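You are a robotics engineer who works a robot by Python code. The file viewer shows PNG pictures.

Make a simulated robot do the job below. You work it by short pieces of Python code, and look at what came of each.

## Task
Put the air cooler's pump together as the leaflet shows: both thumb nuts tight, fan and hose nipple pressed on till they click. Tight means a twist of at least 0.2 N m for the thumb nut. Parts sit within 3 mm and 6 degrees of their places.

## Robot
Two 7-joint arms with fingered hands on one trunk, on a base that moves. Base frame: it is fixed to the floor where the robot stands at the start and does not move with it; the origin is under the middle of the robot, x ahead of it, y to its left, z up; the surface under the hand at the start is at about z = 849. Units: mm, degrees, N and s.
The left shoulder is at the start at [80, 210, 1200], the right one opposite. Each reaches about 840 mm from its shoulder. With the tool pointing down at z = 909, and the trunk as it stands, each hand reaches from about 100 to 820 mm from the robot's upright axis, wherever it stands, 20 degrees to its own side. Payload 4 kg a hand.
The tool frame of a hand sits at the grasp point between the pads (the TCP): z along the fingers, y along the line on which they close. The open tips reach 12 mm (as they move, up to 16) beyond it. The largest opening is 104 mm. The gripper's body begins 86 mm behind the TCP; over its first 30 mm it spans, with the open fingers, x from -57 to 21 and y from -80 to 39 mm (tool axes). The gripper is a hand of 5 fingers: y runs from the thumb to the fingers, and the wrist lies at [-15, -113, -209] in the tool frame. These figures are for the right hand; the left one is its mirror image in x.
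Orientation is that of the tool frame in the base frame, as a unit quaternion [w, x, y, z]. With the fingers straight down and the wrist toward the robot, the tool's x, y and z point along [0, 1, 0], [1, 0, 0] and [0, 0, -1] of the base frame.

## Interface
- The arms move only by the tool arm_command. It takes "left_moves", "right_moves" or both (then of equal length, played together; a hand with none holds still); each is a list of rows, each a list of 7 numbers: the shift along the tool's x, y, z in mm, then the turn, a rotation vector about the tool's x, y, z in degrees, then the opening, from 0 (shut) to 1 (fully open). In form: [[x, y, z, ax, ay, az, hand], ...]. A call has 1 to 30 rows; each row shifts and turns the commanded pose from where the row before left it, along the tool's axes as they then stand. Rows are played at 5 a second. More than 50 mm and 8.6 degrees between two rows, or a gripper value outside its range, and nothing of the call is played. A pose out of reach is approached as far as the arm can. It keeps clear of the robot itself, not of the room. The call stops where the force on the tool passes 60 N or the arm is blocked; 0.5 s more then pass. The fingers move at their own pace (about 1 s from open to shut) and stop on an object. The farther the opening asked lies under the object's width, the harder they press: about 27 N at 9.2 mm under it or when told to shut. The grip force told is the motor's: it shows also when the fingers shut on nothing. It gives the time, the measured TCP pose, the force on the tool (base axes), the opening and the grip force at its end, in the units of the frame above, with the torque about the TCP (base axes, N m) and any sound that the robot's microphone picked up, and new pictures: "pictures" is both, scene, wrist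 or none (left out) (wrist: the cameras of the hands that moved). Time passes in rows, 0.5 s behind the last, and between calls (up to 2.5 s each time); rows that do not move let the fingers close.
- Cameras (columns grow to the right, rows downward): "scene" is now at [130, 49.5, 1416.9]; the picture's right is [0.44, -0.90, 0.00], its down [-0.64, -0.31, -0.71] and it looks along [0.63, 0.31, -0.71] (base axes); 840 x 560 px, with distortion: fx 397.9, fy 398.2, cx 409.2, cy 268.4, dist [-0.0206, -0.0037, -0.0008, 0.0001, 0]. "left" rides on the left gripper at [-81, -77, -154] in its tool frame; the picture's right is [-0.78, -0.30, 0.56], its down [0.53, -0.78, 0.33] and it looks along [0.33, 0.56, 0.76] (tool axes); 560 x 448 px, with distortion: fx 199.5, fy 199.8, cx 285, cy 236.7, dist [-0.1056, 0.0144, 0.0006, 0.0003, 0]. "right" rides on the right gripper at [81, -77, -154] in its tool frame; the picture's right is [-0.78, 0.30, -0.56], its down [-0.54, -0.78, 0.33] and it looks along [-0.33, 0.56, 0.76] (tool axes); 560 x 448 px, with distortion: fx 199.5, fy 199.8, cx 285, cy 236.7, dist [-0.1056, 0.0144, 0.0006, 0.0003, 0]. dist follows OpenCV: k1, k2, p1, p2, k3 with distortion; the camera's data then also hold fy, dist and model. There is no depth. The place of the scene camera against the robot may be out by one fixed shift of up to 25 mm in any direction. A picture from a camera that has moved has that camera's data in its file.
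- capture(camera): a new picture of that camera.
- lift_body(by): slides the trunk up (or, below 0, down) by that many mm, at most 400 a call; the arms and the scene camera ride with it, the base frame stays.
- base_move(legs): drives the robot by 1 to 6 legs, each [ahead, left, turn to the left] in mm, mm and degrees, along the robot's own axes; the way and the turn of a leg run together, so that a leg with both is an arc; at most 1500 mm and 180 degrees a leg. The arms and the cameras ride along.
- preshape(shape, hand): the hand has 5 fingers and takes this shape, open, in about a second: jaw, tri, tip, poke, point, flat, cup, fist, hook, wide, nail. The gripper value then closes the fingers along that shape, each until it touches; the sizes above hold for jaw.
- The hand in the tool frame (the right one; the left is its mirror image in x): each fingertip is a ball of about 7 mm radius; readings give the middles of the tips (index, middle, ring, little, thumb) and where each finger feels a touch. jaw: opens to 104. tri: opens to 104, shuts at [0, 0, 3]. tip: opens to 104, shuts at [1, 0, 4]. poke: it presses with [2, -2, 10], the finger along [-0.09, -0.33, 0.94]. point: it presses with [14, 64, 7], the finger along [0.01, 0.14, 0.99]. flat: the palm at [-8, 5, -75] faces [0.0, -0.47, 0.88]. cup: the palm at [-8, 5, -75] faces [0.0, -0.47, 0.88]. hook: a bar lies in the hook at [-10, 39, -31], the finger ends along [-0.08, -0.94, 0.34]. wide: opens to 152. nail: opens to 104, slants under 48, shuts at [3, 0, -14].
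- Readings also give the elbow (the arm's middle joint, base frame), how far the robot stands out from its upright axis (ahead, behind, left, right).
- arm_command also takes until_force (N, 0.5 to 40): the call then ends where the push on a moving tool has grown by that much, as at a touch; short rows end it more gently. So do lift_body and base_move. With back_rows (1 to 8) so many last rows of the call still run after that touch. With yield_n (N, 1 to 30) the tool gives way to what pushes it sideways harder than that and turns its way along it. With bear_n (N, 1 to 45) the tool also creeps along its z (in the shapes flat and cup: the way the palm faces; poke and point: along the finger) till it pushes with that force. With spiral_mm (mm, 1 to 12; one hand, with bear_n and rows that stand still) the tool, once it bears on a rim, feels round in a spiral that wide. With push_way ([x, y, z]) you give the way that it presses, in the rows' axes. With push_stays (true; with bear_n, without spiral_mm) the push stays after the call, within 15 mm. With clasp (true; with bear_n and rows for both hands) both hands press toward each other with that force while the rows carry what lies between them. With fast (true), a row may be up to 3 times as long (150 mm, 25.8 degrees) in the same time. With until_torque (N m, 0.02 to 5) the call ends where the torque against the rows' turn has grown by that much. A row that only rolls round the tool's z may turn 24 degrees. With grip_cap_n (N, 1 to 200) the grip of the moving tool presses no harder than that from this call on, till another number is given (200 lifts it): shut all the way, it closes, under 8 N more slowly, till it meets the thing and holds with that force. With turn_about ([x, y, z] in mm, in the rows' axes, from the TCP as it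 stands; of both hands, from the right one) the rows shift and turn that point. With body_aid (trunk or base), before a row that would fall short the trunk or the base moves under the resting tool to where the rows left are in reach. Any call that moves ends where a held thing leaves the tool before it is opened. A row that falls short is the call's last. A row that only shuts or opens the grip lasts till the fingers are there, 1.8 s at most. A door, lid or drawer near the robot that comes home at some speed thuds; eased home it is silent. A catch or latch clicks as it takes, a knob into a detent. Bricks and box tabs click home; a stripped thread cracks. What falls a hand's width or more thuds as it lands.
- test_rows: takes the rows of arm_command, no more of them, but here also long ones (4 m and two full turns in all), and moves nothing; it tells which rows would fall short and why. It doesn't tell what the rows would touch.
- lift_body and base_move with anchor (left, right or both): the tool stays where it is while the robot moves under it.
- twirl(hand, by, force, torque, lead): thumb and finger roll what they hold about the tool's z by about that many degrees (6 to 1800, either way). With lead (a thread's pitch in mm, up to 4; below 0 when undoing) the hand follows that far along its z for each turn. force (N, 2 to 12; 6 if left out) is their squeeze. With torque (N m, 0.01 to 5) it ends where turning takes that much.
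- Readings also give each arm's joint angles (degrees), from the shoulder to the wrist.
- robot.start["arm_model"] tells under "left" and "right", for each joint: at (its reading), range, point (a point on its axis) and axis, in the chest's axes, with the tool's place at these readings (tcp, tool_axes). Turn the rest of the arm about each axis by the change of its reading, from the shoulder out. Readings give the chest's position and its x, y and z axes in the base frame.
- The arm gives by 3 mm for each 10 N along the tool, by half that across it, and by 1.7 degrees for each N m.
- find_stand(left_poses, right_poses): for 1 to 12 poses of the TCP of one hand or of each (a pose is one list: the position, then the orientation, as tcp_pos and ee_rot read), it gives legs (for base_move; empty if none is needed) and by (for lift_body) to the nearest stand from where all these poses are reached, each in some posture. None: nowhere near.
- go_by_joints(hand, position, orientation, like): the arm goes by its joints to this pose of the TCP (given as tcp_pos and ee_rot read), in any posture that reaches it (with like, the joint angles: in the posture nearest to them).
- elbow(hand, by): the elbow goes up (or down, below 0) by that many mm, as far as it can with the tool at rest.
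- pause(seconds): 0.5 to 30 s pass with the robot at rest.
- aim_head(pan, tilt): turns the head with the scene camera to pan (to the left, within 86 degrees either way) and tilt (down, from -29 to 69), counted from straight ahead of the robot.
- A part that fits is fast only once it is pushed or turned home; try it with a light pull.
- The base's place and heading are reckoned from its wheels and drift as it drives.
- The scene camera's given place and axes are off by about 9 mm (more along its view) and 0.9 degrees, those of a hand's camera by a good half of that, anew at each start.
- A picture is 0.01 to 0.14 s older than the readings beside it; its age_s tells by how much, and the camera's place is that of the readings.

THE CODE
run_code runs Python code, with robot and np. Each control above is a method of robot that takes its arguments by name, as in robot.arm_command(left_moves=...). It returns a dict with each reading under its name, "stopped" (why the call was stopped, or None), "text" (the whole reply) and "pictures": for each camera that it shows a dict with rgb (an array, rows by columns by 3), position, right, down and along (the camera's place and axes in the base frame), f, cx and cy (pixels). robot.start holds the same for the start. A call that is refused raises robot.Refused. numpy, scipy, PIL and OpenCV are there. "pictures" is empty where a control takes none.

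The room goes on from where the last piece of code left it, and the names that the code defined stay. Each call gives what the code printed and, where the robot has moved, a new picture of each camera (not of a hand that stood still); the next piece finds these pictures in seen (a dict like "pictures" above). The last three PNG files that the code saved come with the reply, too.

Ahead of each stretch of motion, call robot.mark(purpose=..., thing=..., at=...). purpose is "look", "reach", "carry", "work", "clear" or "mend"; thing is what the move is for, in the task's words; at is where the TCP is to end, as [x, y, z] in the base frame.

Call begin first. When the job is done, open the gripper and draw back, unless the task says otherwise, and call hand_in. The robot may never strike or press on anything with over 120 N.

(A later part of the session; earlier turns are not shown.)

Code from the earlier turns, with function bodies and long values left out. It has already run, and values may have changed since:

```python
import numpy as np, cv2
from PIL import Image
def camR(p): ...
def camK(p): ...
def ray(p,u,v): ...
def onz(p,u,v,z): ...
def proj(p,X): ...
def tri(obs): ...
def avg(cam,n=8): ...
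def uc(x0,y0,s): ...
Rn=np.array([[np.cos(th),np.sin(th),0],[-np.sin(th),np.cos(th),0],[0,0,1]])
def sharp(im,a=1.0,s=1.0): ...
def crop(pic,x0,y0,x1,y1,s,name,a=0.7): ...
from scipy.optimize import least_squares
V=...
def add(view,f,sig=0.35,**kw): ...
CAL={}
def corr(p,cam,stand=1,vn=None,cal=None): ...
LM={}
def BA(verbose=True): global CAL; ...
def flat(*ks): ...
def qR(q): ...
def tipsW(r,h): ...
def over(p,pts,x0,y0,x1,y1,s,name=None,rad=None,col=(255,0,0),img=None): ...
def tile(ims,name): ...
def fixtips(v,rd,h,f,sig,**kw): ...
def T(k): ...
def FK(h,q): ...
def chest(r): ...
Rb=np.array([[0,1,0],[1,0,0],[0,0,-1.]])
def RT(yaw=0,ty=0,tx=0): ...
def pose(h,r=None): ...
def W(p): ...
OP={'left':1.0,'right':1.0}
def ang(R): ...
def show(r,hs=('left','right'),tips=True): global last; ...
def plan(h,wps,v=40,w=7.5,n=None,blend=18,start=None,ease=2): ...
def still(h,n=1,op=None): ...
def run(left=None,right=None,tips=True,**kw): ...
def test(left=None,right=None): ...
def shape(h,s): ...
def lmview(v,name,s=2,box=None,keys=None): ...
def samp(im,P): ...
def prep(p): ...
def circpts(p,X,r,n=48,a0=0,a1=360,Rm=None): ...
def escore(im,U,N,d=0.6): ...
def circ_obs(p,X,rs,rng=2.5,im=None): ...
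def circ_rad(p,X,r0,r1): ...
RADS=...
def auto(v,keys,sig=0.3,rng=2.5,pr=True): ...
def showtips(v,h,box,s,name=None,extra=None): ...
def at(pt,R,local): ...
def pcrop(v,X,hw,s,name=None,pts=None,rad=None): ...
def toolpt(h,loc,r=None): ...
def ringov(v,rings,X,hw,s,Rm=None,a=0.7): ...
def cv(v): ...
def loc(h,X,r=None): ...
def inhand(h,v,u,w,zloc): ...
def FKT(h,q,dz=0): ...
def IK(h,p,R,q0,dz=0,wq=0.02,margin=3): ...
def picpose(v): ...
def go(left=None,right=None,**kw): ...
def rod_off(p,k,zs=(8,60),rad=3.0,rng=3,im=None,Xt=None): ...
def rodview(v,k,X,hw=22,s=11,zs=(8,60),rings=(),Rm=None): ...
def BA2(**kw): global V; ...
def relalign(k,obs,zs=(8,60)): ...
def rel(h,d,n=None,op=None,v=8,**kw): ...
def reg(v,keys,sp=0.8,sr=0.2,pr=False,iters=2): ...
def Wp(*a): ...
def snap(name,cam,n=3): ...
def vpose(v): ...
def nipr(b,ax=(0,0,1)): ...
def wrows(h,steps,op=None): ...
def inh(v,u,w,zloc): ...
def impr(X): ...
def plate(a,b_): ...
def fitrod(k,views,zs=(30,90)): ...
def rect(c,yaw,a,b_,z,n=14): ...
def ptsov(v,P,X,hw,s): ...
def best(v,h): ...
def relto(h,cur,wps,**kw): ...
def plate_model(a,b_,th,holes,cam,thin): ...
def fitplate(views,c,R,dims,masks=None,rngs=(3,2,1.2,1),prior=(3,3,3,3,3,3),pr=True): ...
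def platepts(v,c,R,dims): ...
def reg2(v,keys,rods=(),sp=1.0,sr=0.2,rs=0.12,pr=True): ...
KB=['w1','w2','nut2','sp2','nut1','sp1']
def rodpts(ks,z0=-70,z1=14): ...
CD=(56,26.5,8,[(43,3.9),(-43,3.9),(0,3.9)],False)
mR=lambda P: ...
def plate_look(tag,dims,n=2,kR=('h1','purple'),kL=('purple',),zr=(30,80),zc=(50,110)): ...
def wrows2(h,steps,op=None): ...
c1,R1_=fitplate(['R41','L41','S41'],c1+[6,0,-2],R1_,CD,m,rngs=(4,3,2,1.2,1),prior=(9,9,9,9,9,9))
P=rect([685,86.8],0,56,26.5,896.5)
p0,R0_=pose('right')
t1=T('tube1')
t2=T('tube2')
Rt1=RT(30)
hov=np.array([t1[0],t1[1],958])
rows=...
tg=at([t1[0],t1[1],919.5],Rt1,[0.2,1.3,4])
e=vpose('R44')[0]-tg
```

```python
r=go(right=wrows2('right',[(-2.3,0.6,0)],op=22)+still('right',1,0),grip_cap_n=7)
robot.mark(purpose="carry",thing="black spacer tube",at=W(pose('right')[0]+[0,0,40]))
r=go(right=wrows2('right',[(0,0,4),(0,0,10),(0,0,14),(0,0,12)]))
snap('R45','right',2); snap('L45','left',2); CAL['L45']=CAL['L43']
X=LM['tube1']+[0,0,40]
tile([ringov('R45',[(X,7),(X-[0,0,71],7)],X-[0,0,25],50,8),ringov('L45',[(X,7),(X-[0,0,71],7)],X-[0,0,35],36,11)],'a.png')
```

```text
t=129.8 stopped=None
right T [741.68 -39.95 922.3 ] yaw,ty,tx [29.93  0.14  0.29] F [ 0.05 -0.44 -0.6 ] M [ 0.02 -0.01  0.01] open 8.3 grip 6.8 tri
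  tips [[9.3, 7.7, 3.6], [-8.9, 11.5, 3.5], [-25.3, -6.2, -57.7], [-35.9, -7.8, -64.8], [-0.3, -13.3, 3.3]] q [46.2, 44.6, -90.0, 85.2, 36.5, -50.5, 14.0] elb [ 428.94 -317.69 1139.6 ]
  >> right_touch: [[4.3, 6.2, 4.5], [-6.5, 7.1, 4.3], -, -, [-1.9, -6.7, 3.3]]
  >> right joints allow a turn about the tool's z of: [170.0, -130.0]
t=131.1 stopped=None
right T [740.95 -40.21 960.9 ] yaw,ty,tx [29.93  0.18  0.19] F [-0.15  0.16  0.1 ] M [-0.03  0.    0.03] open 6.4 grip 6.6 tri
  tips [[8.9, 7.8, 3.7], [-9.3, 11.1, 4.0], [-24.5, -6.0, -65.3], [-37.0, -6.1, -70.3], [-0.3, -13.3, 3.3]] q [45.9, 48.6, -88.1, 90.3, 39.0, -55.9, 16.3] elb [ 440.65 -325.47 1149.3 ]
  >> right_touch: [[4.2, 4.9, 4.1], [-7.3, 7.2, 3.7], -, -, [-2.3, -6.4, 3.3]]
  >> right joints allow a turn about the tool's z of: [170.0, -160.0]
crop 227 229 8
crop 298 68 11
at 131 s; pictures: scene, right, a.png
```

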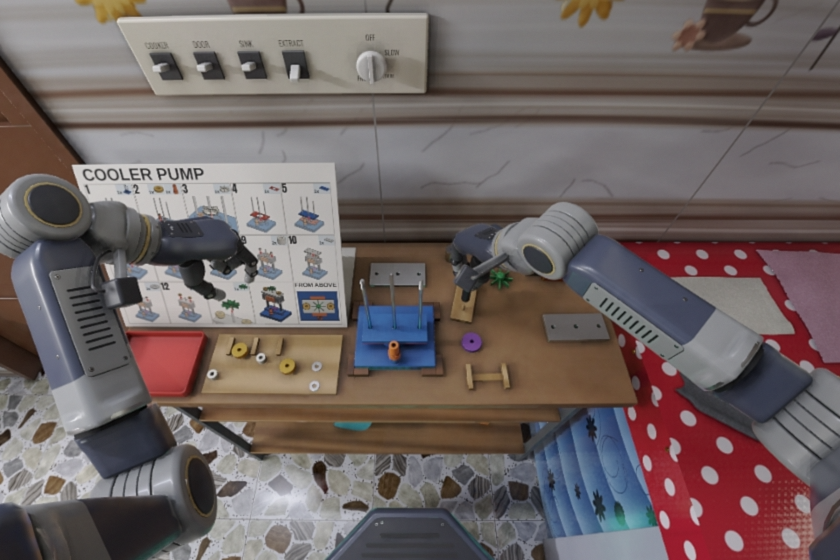

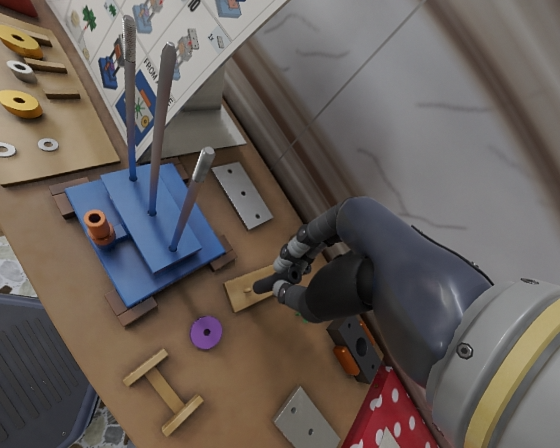

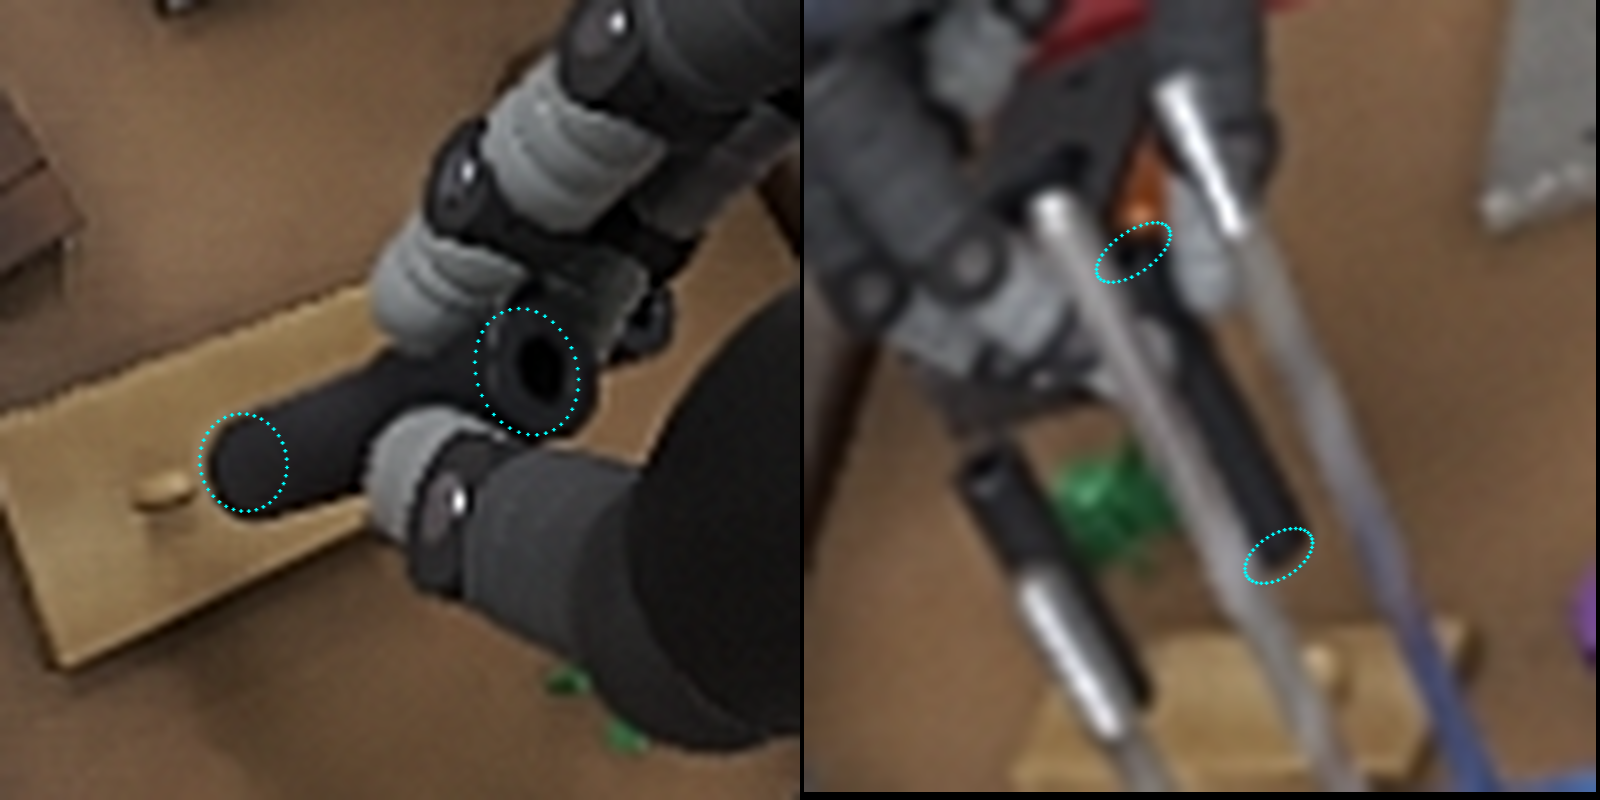

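```python
tl=np.array([-1.2,0,62.]); sR=T('rodR')
tg=at([sR[0]+0.5,sR[1]-0.5,1043.4+9],Rt1,tl)
rows=plan('right',[((735,-30,1080),Rt1,None),((705,10,1126),Rt1,None),(tg+[4,-7,8],Rt1,None),(tg,Rt1,None)],v=30,blend=22)
robot.mark(purpose="carry",thing="black spacer tube onto the right stud",at=W(tg))
r=go(right=rows); print(pose('right')[0]-tg)
def cyl_fit(views,b,ax,rad,zs,pr=True,prior=(3,3,3,3)):
    """fit a cylinder's sides: b = bottom centre (T), ax = axis; zs[v] = range along the axis"""
    b0=np.array(b,float); a0=np.array(ax,float); x=np.zeros(4)
    def g(x): a=a0+[np.radians(x[2]),np.radians(x[3]),0]; return b0+[x[0],x[1],0],a/np.linalg.norm(a)
    ps={v:cv(v) for v in views}; ims={v:prep(ps[v]) for v in views}
    def pts(p,b,a,Z):
        A=(b+np.outer(Z,a))@Rn; e=np.cross(A.mean(0)-p['position'],Rn.T@a); e/=np.linalg.norm(e); return np.vstack([A+rad*e,A-rad*e])
    for rng in (4,2.5,1.5,1.2):
        b,a=g(x); data=[]
        for v in views:
            p=ps[v]; Z=np.linspace(*zs[v],16); U=proj(p,pts(p,b,a,Z)); t_=U[15]-U[0]; t_/=np.linalg.norm(t_); N=np.array([t_[1],-t_[0]])
            gg=np.arange(-rng,rng+.01,.1); Q=U[None]+gg[:,None,None]*N
            G=np.linalg.norm(samp(ims[v],(Q+.6*N+.5)*4-.5)-samp(ims[v],(Q-.6*N+.5)*4-.5),axis=-1); i=G.argmax(0); ok=(G.max(0)>12)&(i>0)&(i<len(gg)-1)
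            data.append((p,Z,ok,U+gg[i][:,None]*N,N))
        def f(x):
            b,a=g(x); return np.concatenate([((proj(p,pts(p,b,a,Z))-U)@N)[ok]/.35 for p,Z,ok,U,N in data]+[x/np.array(prior)])
        s=least_squares(f,x,loss='soft_l1'); x=s.x
    b,a=g(x)
    if pr: print('cyl bottom',b,'lean n,t',np.degrees(a[:2]),[int(d[2].sum()) for d in data],'med %.2f'%np.median(np.abs(s.fun)*.35))
    return b,a,{v:pts(ps[v],b,a,np.linspace(*zs[v],16)) for v in views}
def tube_look(tag,k,n=2,kR=('h1','h2','purple')):
    R_,L_,S_='R'+tag,'L'+tag,'S'+tag
    snap(R_,'right',n); snap(L_,'left',n); snap(S_,'scene',n)
    reg2(L_,KB+['purple'],[(k,(6,45)),('rodC',(10,70))]); reg2(R_,KB+list(kR),[(k,(22,90))]); reg2(S_,KB+['purple'],[(k,(10,70)),('rodC',(20,80))])
    pv,Rv=vpose(R_); b=pv+Rv@tl; print('from hand pose',b-T(k))
    b,a,P=cyl_fit([R_,L_],b,[0,0,1],7,{R_:(2,34),L_:(2,40)}); print('bottom - stud tip',b-T(k))
    RP=rodpts([k],z0=-50,z1=45)
    tile([ptsov(v,np.vstack([P.get(v,np.zeros((0,3))),RP,(b+7*np.c_[np.cos(np.arange(20)*.314),np.sin(np.arange(20)*.314),np.zeros(20)])@Rn]),Wp(*b),hw,s_) for v,hw,s_ in ((R_,28,9),(L_,32,8),(S_,25,10))],'a.png')
    return b,a
b,a=tube_look('46','rodR')
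```

```text
t=133.7 stopped=None
right T [ 683.98   43.14 1114.6 ] yaw,ty,tx [30.14 -0.04  0.11] F [-0.02 -0.63  0.3 ] M [-0.01  0.01  0.  ] open 6.5 grip 6.6 tri
  tips [[8.9, 7.8, 3.7], [-9.3, 11.1, 4.0], [-25.0, -4.8, -65.4], [-37.0, -6.1, -70.3], [1.0, -12.7, 3.0]] q [29.2, 63.7, -75.7, 108.4, 43.9, -81.9, 39.1] elb [ 521.38 -297.3  1211.5 ]
  >> right_touch: [[3.6, 5.0, 3.4], [-7.3, 6.4, 3.6], -, -, [-1.9, -7.1, 3.3]]
  >> right joints allow a turn about the tool's z of: [140.0, -190.0]
[-0.82 -1.5   0.2 ]
L46 reg [-0.69  0.21  0.95 -0.07  0.1   0.16] med 0.32 [] rods [ 0.2  -0.15]
R46 reg [-1.19 -0.73  1.39  0.16  0.22  0.13] med 0.35 [] rods [-0.08]
S46 reg [-0.12 -1.06  0.88  0.02  0.02  0.08] med 0.18 [] rods [-0.14  0.01]
from hand pose [-0.91 -2.11  9.93]
cyl bottom [ 686.15   40.72 1053.37] lean n,t [1.22 1.97] [27, 32] med 0.41
bottom - stud tip [ 1.25 -3.38  9.93]
R46 crop 231 259 9
L46 crop 295 35 8
S46 crop 398 249 10
at 134 s; pictures: scene, right, a.png
```

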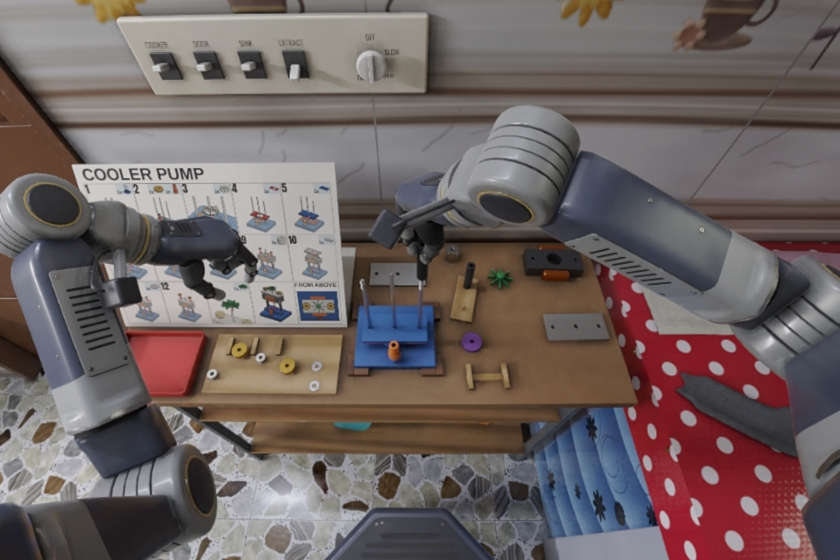

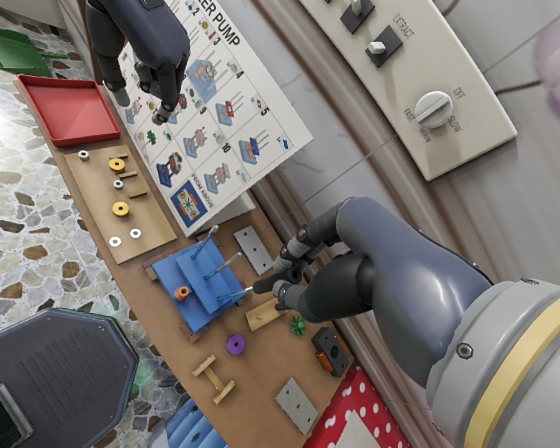

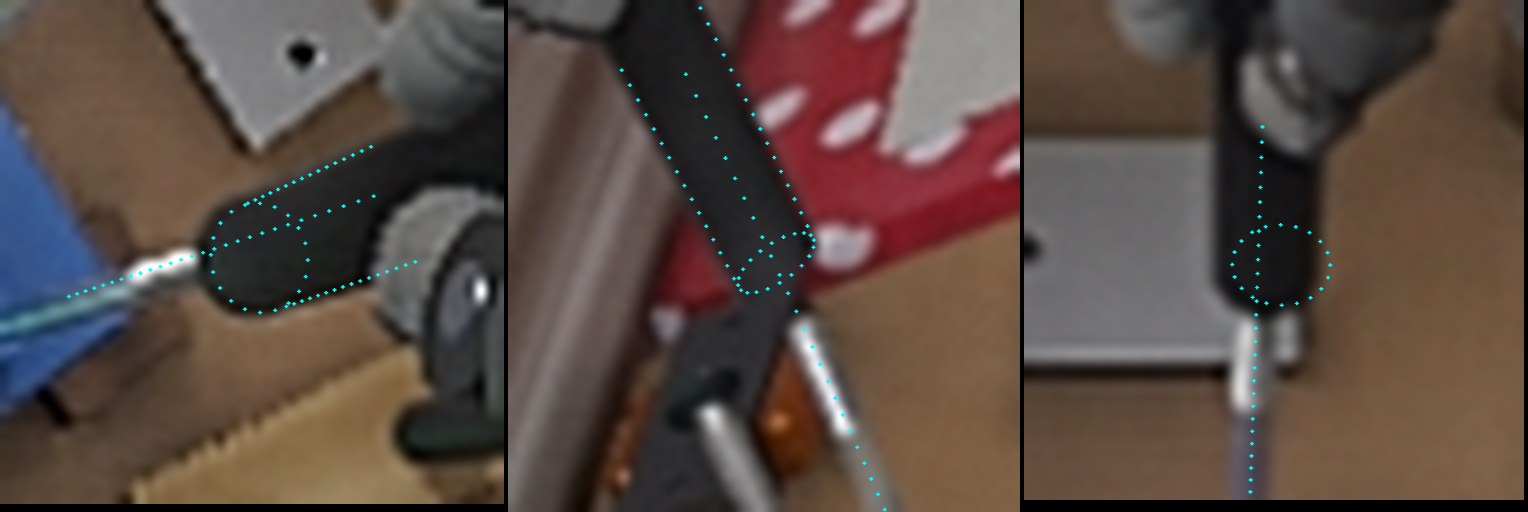

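```python
print(pose('right'),pose('left'),OP)
print({k:np.round(T(k),1).tolist() for k in LM})
print(RADS); print(CD, Rb, tl)
Image.fromarray(V['S46'][0]['rgb']).save('s.png')
Image.fromarray(np.hstack([V['L46'][0]['rgb'],V['R46'][0]['rgb']])).save('h.png')
```

```text
(array([ 683.98,   43.14, 1114.6 ]), array([[-0.5 ,  0.86, -0.  ],
       [ 0.86,  0.5 , -0.  ],
       [-0.  , -0.  , -1.  ]])) (array([ 675.21,  314.72, 1039.8 ]), array([[ 0.77,  0.64,  0.  ],
       [ 0.64, -0.77, -0.  ],
       [-0.  ,  0.  , -1.  ]])) {'left': 0.28846153846153844, 'right': 0.0}
{'rodL': [683.8, 130.2, 1043.4], 'rodC': [684.3, 87.2, 1059.0], 'rodR': [684.9, 44.1, 1043.4], 'red1': [610.1, -29.8, 864.6], 'red2': [612.8, -115.4, 864.6], 'bl1': [625.8, -194.6, 859.5], 'bl2': [626.3, -237.6, 859.4], 'bl3': [626.4, -280.5, 859.5], 'g1': [705.9, -204.1, 859.5], 'g2': [707.1, -247.1, 859.4], 'g3': [708.2, -289.8, 859.4], 'h1': [824.7, 129.4, 859.4], 'h2': [824.6, 86.5, 859.5], 'h3': [824.7, 43.9, 859.4], 'purple': [675.5, -50.9, 860.7], 'imp': [684.1, -134.1, 861.8], 'tube1': [740.8, -39.0, 931.5], 'tube2': [793.3, -50.8, 931.5], 'rotor': [870.4, -24.6, 882.1], 'st1': [849.5, -186.2, 879.8], 'st2': [846.6, -271.5, 879.7], 'bFL': [624.4, 154.4, 870.3], 'bFR': [624.5, 16.6, 870.5], 'bBL': [742.8, 155.1, 870.7], 'bBR': [743.3, 16.7, 870.7], 'sp1': [606.5, 398.7, 869.7], 'sp2': [637.7, 322.1, 869.6], 'nut1': [650.6, 362.6, 871.7], 'nut2': [622.7, 272.1, 871.8], 'bw': [593.7, 345.6, 862.3], 'w1': [626.6, 224.0, 860.0], 'w2': [591.7, 223.1, 860.1], 'nip': [671.8, 259.3, 897.6], 'brdFL': [578.7, 413.4, 857.6], 'brdFR': [580.2, 184.7, 857.4], 'brdBR': [688.0, 185.9, 857.5], 'spig': [637.2, 86.0, 897.4], 'hFL': [798.6, 141.7, 859.4], 'hBL': [851.2, 141.7, 859.5], 'hFR': [797.8, 30.6, 859.3], 'stC':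 [848.0, -229.2, 879.8], 'rBL': [636.7, -16.1, 864.7], 'rBR': [639.9, -128.3, 864.7], 'rFL': [583.6, -17.8, 864.6], 'rFR': [587.0, -129.4, 864.7], 'gBL': [732.1, -191.2, 859.4], 'gFL': [678.5, -192.1, 859.4], 'cBL': [652.2, -182.5, 859.5], 'sBL': [873.6, -175.5, 879.8], 'sBR': [869.5, -284.4, 879.7], 'sFL': [825.3, -172.4, 879.7], 'sFR': [821.3, -282.5, 879.8], 'brdBL': [686.8, 414.2, 857.5], 'lfBR': [704.1, 176.7, 857.1], 'lfTR': [857.9, 178.4, 1114.3], 'lfTL': [849.3, 593.6, 1116.5], 'fan': [813.0, -118.7, 872.4], 'bw2': [621.1, 369.0, 861.8]}
{'red1': 3.7, 'red2': 3.7, 'bl1': 3.7, 'bl2': 3.7, 'bl3': 3.7, 'g1': 3.7, 'g2': 3.7, 'g3': 3.7, 'h1': 3.7, 'h2': 3.7, 'h3': 3.7, 'purple': 3.5, 'bw': 3.4, 'nut1': 3.0, 'nut2': 3.0, 'sp1': [3.3, 7.9], 'sp2': [3.3, 7.9], 'w1': [3.7, 9], 'w2': [3.7, 9], 'nip': 3.8, 'tube1': 3.6, 'tube2': 3.6, 'st1': 3.7, 'st2': 3.7, 'stC': 14.3, 'rotor': 3.5, 'imp': 3.4, 'bw2': [3.5, 8.8]}
(56, 26.5, 8, [(43, 3.9), (-43, 3.9), (0, 3.9)], False) [[ 0.  1.  0.]
 [ 1.  0.  0.]
 [ 0.  0. -1.]] [-1.2  0.  62. ]
at 134 s; pictures: s.png, h.png
```

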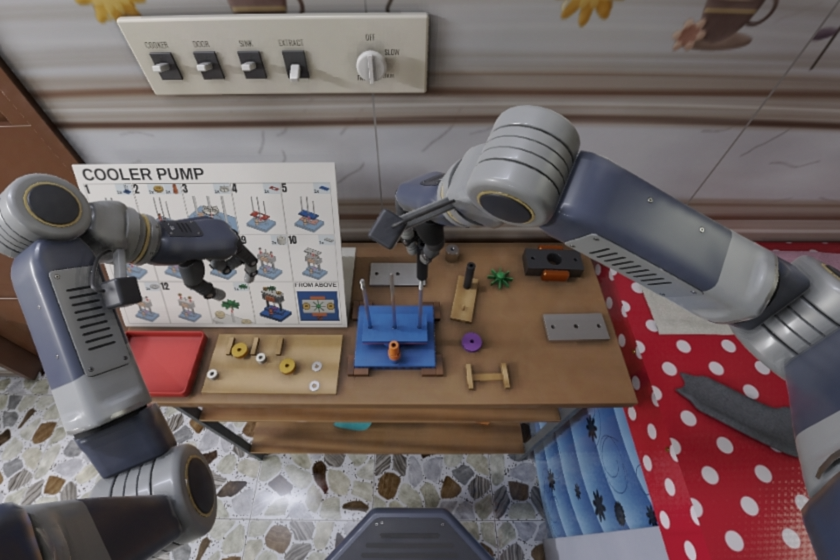

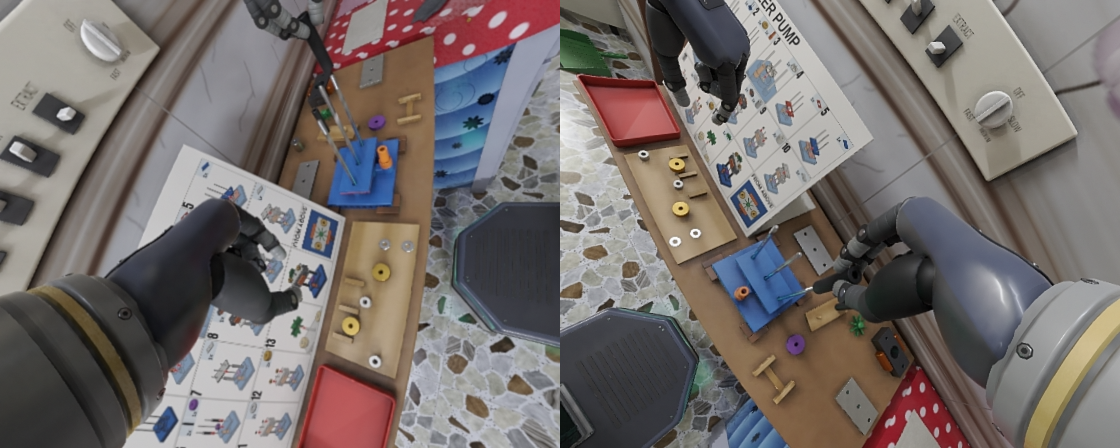

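```python
robot.mark(purpose='carry',thing='black tube onto the right stud',at=W([684.5,44.5,985]))
r=go(right=wrows('right',[(-0.2,1.7,-5.5)]))
b,a=tube_look('47','rodR')
```

```text
t=134.3 stopped=None
right T [ 683.05   44.66 1110.4 ] yaw,ty,tx [30.03 -0.15  0.07] F [ 0.37 -0.14 -0.6 ] M [0.01 0.02 0.01] open 6.6 grip 7.4 tri
  tips [[8.9, 7.8, 3.7], [-9.3, 11.1, 4.0], [-24.6, -5.8, -65.8], [-37.1, -4.5, -69.9], [0.8, -11.8, 3.1]] q [29.2, 63.0, -76.4, 108.4, 43.0, -81.5, 39.3] elb [ 522.72 -298.01 1208.5 ]
  >> right_touch: [[3.9, 5.0, 3.8], [-6.5, 7.0, 4.0], -, -, [-2.5, -6.4, 3.2]]
  >> right joints allow a turn about the tool's z of: [140.0, -190.0]
L47 reg [-0.73  0.37  0.85 -0.07  0.11  0.15] med 0.25 [] rods [ 0.41 -0.19]
R47 reg [-0.17  3.41  1.46 -0.27 -0.02  0.19] med 0.30 [('h1', 0.9), ('h2', 0.9)] rods [0.84]
S47 reg [-0.21 -0.86  1.05 -0.01  0.01  0.09] med 0.17 [] rods [-0.13  0.02]
from hand pose [-1.57  2.28  4.66]
cyl bottom [ 682.91   47.31 1048.1 ] lean n,t [2.13 0.29] [31, 31] med 0.40
bottom - stud tip [-1.99  3.21  4.66]
R47 crop 228 258 9
L47 crop 298 40 8
S47 crop 393 254 10
at 134 s; pictures: scene, right, a.png
```

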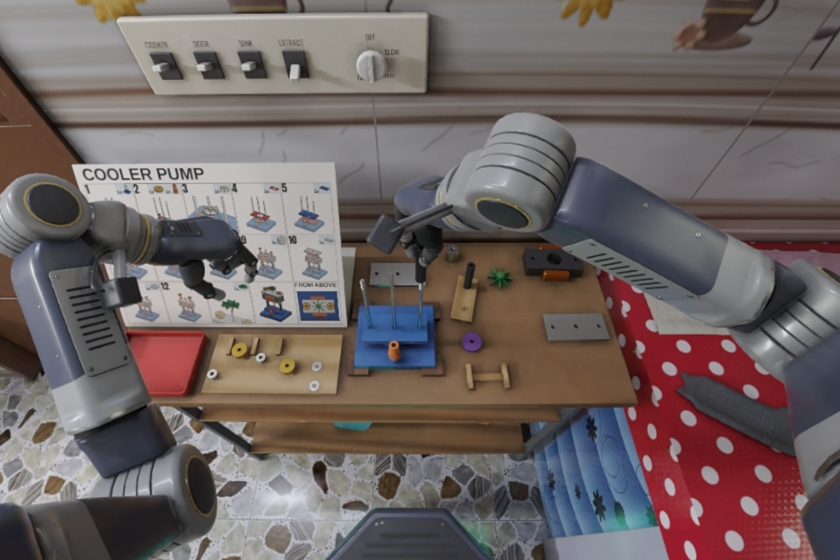

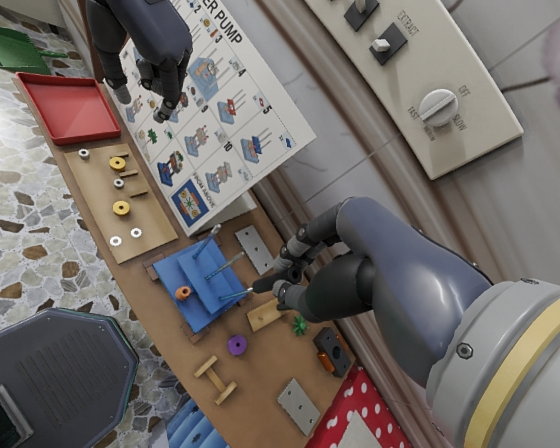

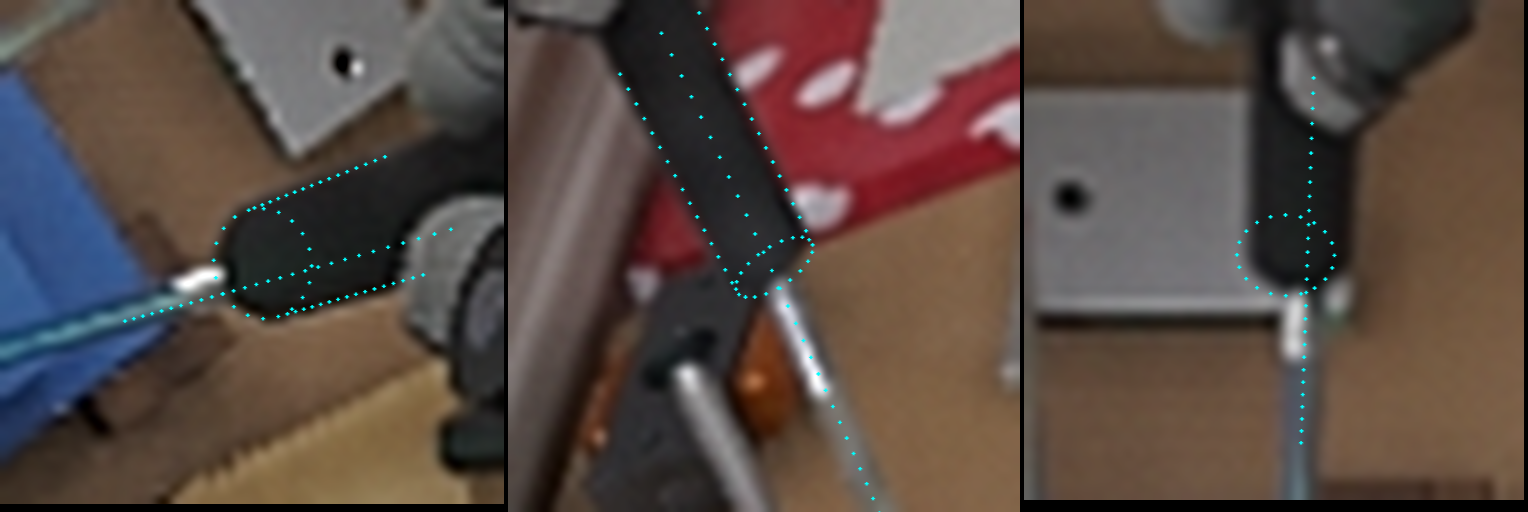

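```python
r=go(right=wrows('right',[(0,0,-3)]*3+[(0,0,-4)]*3),until_force=3.5)
```

```text
t=135.7 stopped=stopped in row 4 (right hand): the force on the tool changed by as much as was asked; the commanded pose now lies on the row's line, as far along as the tool got
right T [ 682.44   45.32 1104.9 ] yaw,ty,tx [30.14 -0.11 -0.04] F [0.03 0.09 0.3 ] M [ 0.02 -0.04  0.01] open 7.0 grip 7.5 tri
  tips [[8.9, 7.8, 3.7], [-9.3, 11.1, 4.0], [-24.6, -5.8, -65.8], [-37.1, -4.5, -69.9], [0.8, -11.8, 3.1]] q [29.3, 62.3, -76.8, 108.3, 42.3, -81.2, 39.2] elb [ 520.75 -293.86 1208.4 ]
  >> right_touch: [[4.2, 4.6, 3.8], [-7.1, 6.8, 3.9], -, -, [-2.3, -7.5, 2.5]]
  >> right joints allow a turn about the tool's z of: [140.0, -190.0]
  >> stopped in row 4 (right hand): the force on the tool changed by as much as was asked; the commanded pose now lies on the row's line, as far along as the tool got
at 136 s; pictures: scene, right
```

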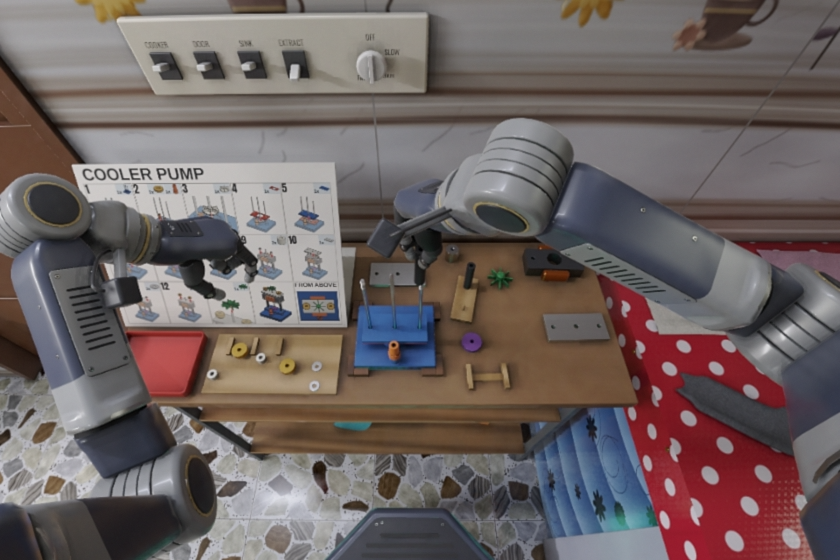

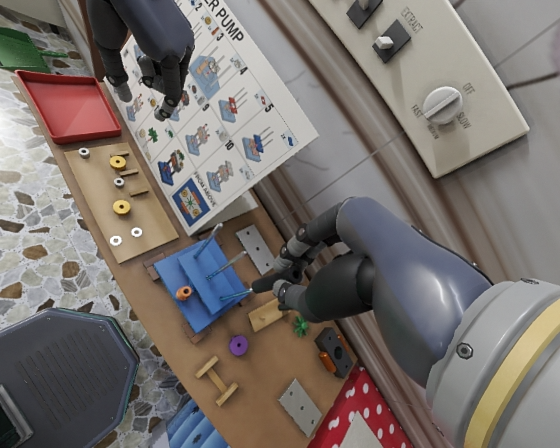

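```python
for c,k in (('right','R'),('left','L'),('scene','S')): snap(k+'48',c,3)
X=LM['rodR']
ims=[]
for v,hw,s_ in (('R48',24,11),('L48',26,10),('S48',22,12)):
    ims.append(ptsov(v,np.zeros((0,3)),X,hw,s_))
ims=[np.clip(255*(i/255.)**0.6,0,255).astype(np.uint8) for i in ims]
tile(ims,'a.png')
for v in ('R48','L48','S48'):
    p=cv(v); u0=proj(p,X)[0]; print(v,u0,[proj(p,X+Rn.T@e)[0]-u0 for e in np.eye(3)])
```

```text
R48 crop 234 262 11
L48 crop 305 48 10
S48 crop 398 257 12
R48 [258.62 286.88] [array([ 0.63, -0.48]), array([-0.46, -0.73]), array([ 0.39, -0.12])]
L48 [331.07  74.68] [array([-0.66,  0.26]), array([-0.13,  0.47]), array([-0.29, -0.64])]
S48 [420.99 279.69] [array([-0.01, -0.57]), array([-0.69, -0.  ]), array([ 0.01, -0.39])]
at 136 s; pictures: a.png
```

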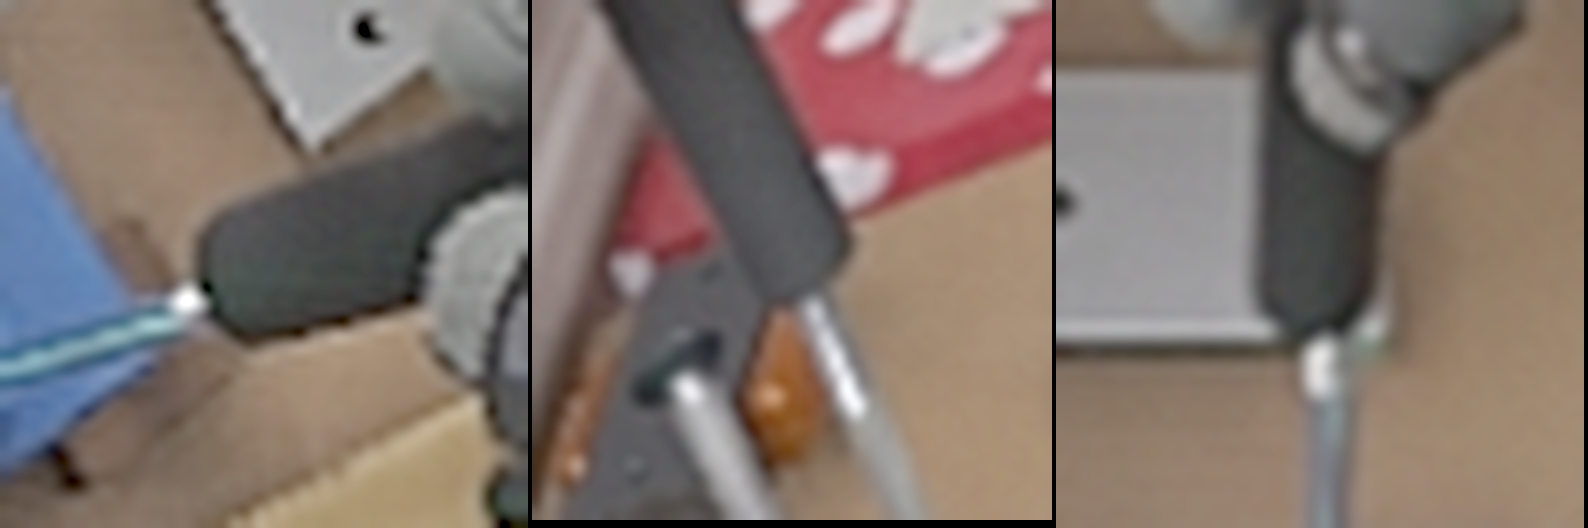

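```python
def strip(v,k,z0=-45,z1=45,hw=16,s=10,gam=.7,marks=()):
    p=cv(v); X=LM[k]; d=X-p['position']; e=np.cross(d,[0,0,1.]); e/=np.linalg.norm(e)
    xs=np.arange(-hw,hw,1/s)+.5/s; zs=np.arange(z1,z0,-1/s*1.6)
    P=X+xs[None,:,None]*e+zs[:,None,None]*np.array([0,0,1.]); U=proj(p,P.reshape(-1,3)).reshape(len(zs),len(xs),2).astype(np.float32)
    im=cv2.remap(sharp(p['rgb'],.5),U[...,0],U[...,1],cv2.INTER_CUBIC); im=np.clip(255*(im/255.)**gam,0,255).astype(np.uint8)
    for x in range(-hw+1,hw):
        X_=int((x+hw)*s)
        for zz in (z0+3,-18,-8,8,20,z1-3):
            y=int((z1-zz)*s/1.6); cv2.line(im,(X_,y-(6 if x in(0,) else 4 if abs(x) in (3,7) else 1)),(X_,y+(6 if x==0 else 4 if abs(x) in (3,7) else 1)),(255,255,0) if x else (255,0,0),1)
    print(v,'right of picture = (n,t)',(Rn@e)[:2]); return im
tile([strip(v,'rodR',s=14) for v in ('R48','L48','S48')],'a.png')
```

```text
R48 right of picture = (n,t) [-0.32 -0.95]
L48 right of picture = (n,t) [-0.91 -0.4 ]
S48 right of picture = (n,t) [-0.04 -1.  ]
at 136 s; pictures: a.png
```

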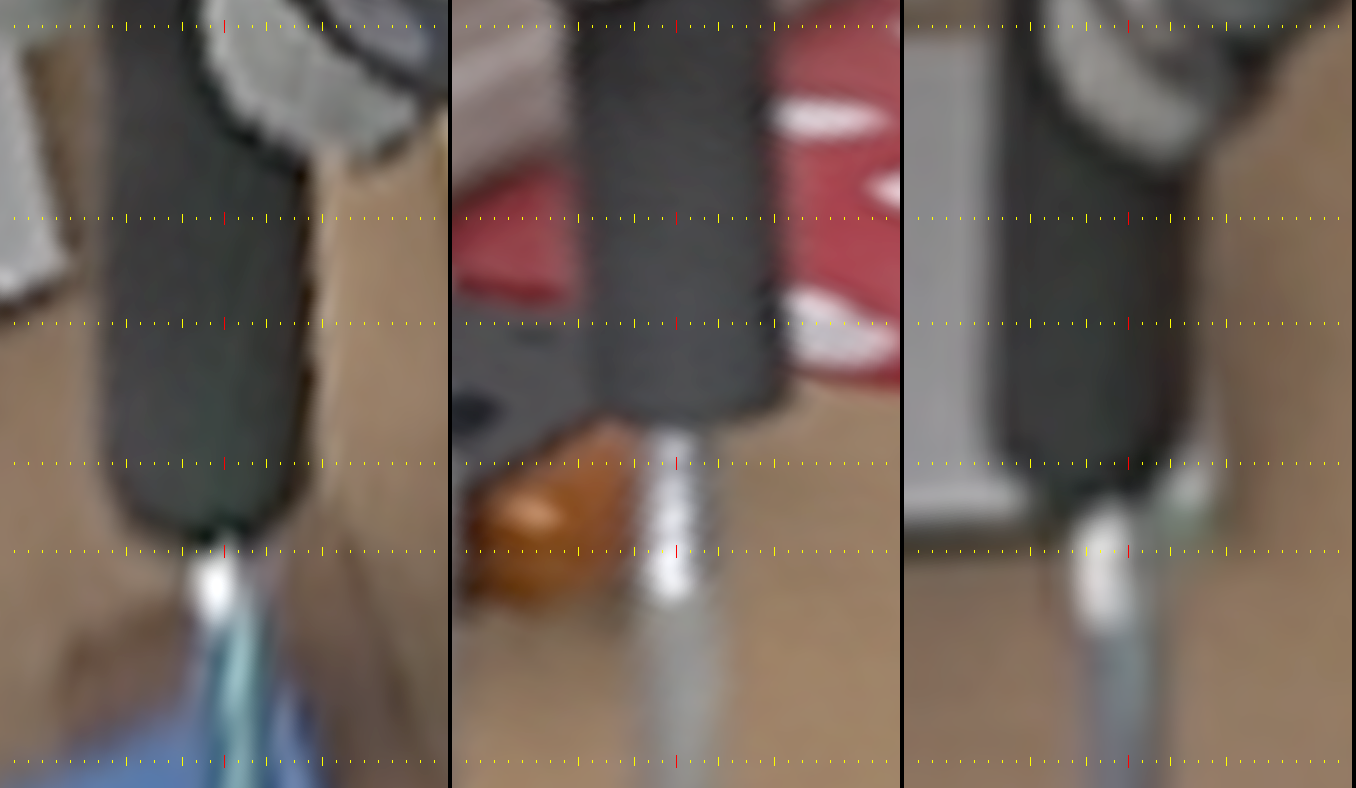

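```python
r=go(right=wrows2('right',[(0,0,1.5),(-0.2,-1.5,0.3,-0.7,-2.0,0)]))
def look3(tag,k,cams='RLS',n=2,**kw):
    vs=[]
    for c in cams:
        snap(c+tag,{'R':'right','L':'left','S':'scene'}[c],n); vs.append(c+tag)
    tile([strip(v,k,**{'s':14,**kw}) for v in vs],'a.png')
look3('49','rodR')
```

```text
t=136.6 stopped=None
right T [ 681.82   45.66 1106.  ] yaw,ty,tx [30.16 -1.53 -1.52] F [-1.04  0.07 -0.1 ] M [-0.01 -0.03  0.02] open 7.3 grip 6.9 tri
  tips [[8.9, 7.8, 3.7], [-9.3, 11.1, 4.0], [-24.6, -5.8, -65.8], [-37.1, -4.5, -69.9], [0.8, -11.8, 3.1]] q [29.4, 62.2, -77.6, 109.6, 40.0, -81.2, 39.9] elb [ 520.75 -293.86 1208.4 ]
  >> right_touch: [[3.4, 5.5, 3.7], [-7.2, 7.4, 3.8], -, -, [-2.2, -7.0, 3.0]]
  >> right joints allow a turn about the tool's z of: [130.0, -200.0]
R49 right of picture = (n,t) [-0.3  -0.95]
L49 right of picture = (n,t) [-0.91 -0.41]
S49 right of picture = (n,t) [-0.04 -1.  ]
at 137 s; pictures: scene, a.png
```

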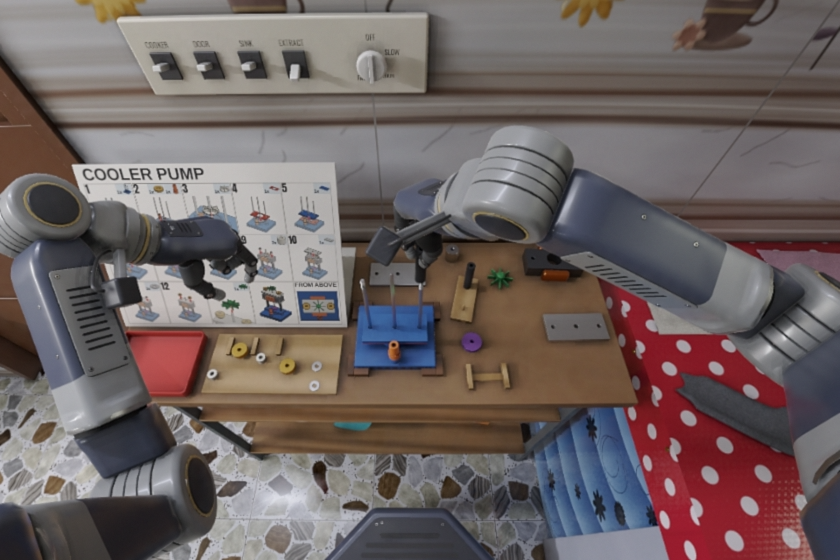

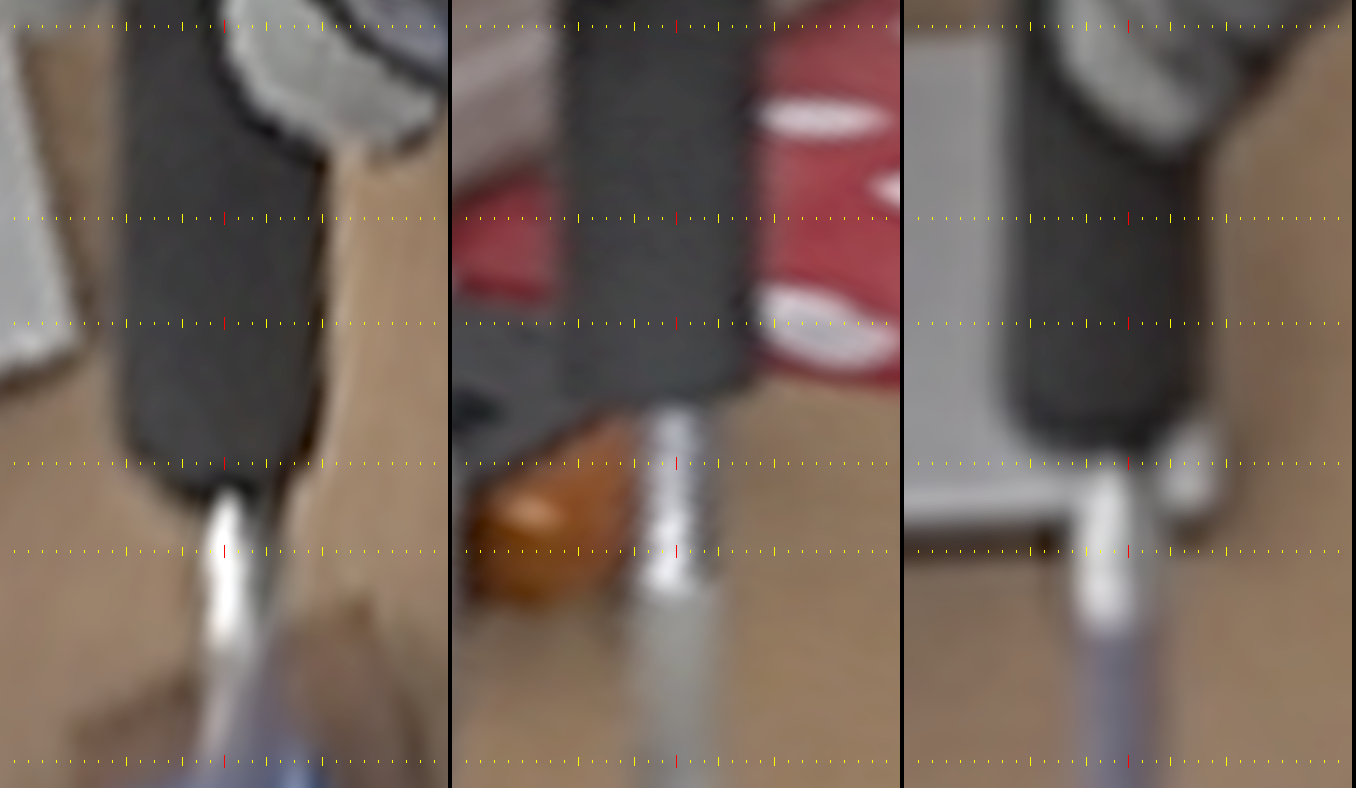

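```python
r=go(right=wrows('right',[(-0.7,-1.1,0),(0,0,-2),(0,0,-2.5),(0,0,-3),(0,0,-4),(0,0,-4)]),until_force=3.5)
look3('50','rodR')
```

```text
t=138.0 stopped=stopped in row 5 (right hand): the force on the tool changed by as much as was asked; the commanded pose now lies on the row's line, as far along as the tool got
right T [ 683.47   42.91 1103.9 ] yaw,ty,tx [30.16 -1.53 -1.52] F [ 0.26  0.12 -0.3 ] M [0.03 0.04 0.01] open 7.2 grip 7.2 tri
  tips [[8.9, 7.8, 3.7], [-9.3, 11.1, 4.0], [-24.6, -5.8, -65.8], [-37.1, -4.5, -69.9], [0.8, -11.8, 3.1]] q [29.9, 61.7, -78.0, 109.6, 39.6, -80.9, 39.6] elb [ 515.59 -298.24 1204.4 ]
  >> right_touch: [[3.6, 4.7, 4.0], [-7.4, 6.6, 2.9], -, -, [-1.7, -7.4, 3.9]]
  >> right joints allow a turn about the tool's z of: [130.0, -200.0]
  >> stopped in row 5 (right hand): the force on the tool changed by as much as was asked; the commanded pose now lies on the row's line, as far along as the tool got
R50 right of picture = (n,t) [-0.3  -0.95]
L50 right of picture = (n,t) [-0.91 -0.4 ]
S50 right of picture = (n,t) [-0.04 -1.  ]
at 138 s; pictures: scene, right, a.png
```

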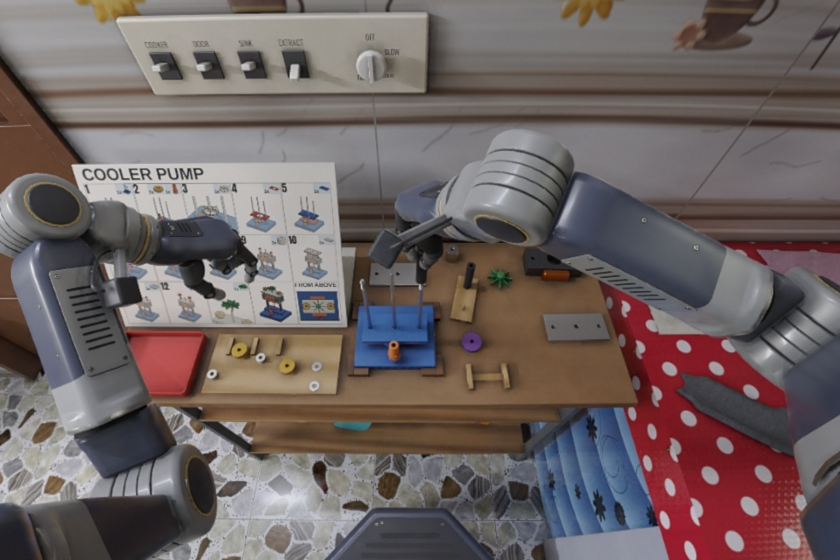

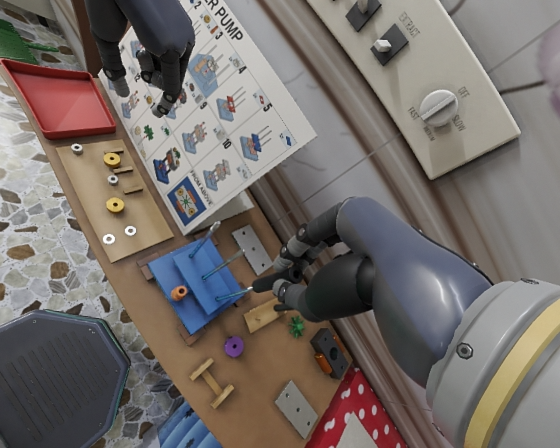

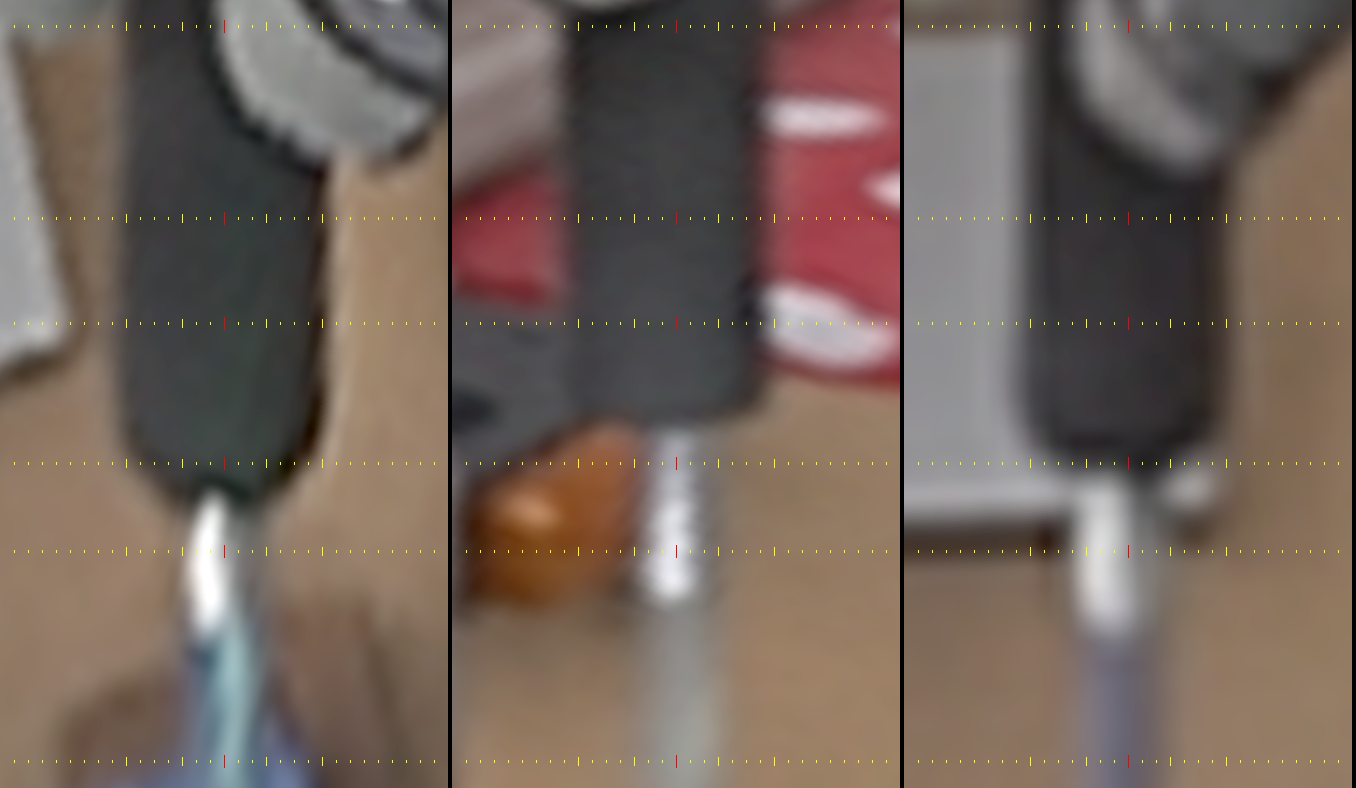

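```python
r=go(right=wrows('right',[(-0.9,0.05,0.8),(0,0,0),(0,0,-1.5),(0,0,-2),(0,0,-3),(0,0,-4),(0,0,-4)]),until_force=3.5)
look3('51','rodR')
```

```text
t=139.8 stopped=None
right T [ 682.07   43.75 1089.2 ] yaw,ty,tx [30.16 -1.53 -1.52] F [-0.05  0.44  0.8 ] M [0.   0.01 0.  ] open 7.2 grip 5.0 tri
  tips [[8.9, 7.8, 3.7], [-9.3, 11.1, 4.0], [-24.8, -4.8, -64.8], [-37.3, -6.2, -70.8], [-0.5, -13.3, 2.5]] q [30.7, 59.7, -79.8, 109.2, 37.4, -79.3, 39.3] elb [ 506.28 -296.58 1193.4 ]
  >> right_touch: [[3.9, 5.1, 3.9], [-7.2, 7.2, 3.6], -, -, [-2.7, -6.8, 3.0]]
  >> right joints allow a turn about the tool's z of: [130.0, -200.0]
R51 right of picture = (n,t) [-0.3  -0.95]
L51 right of picture = (n,t) [-0.91 -0.41]
S51 right of picture = (n,t) [-0.04 -1.  ]
at 140 s; pictures: scene, right, a.png
```

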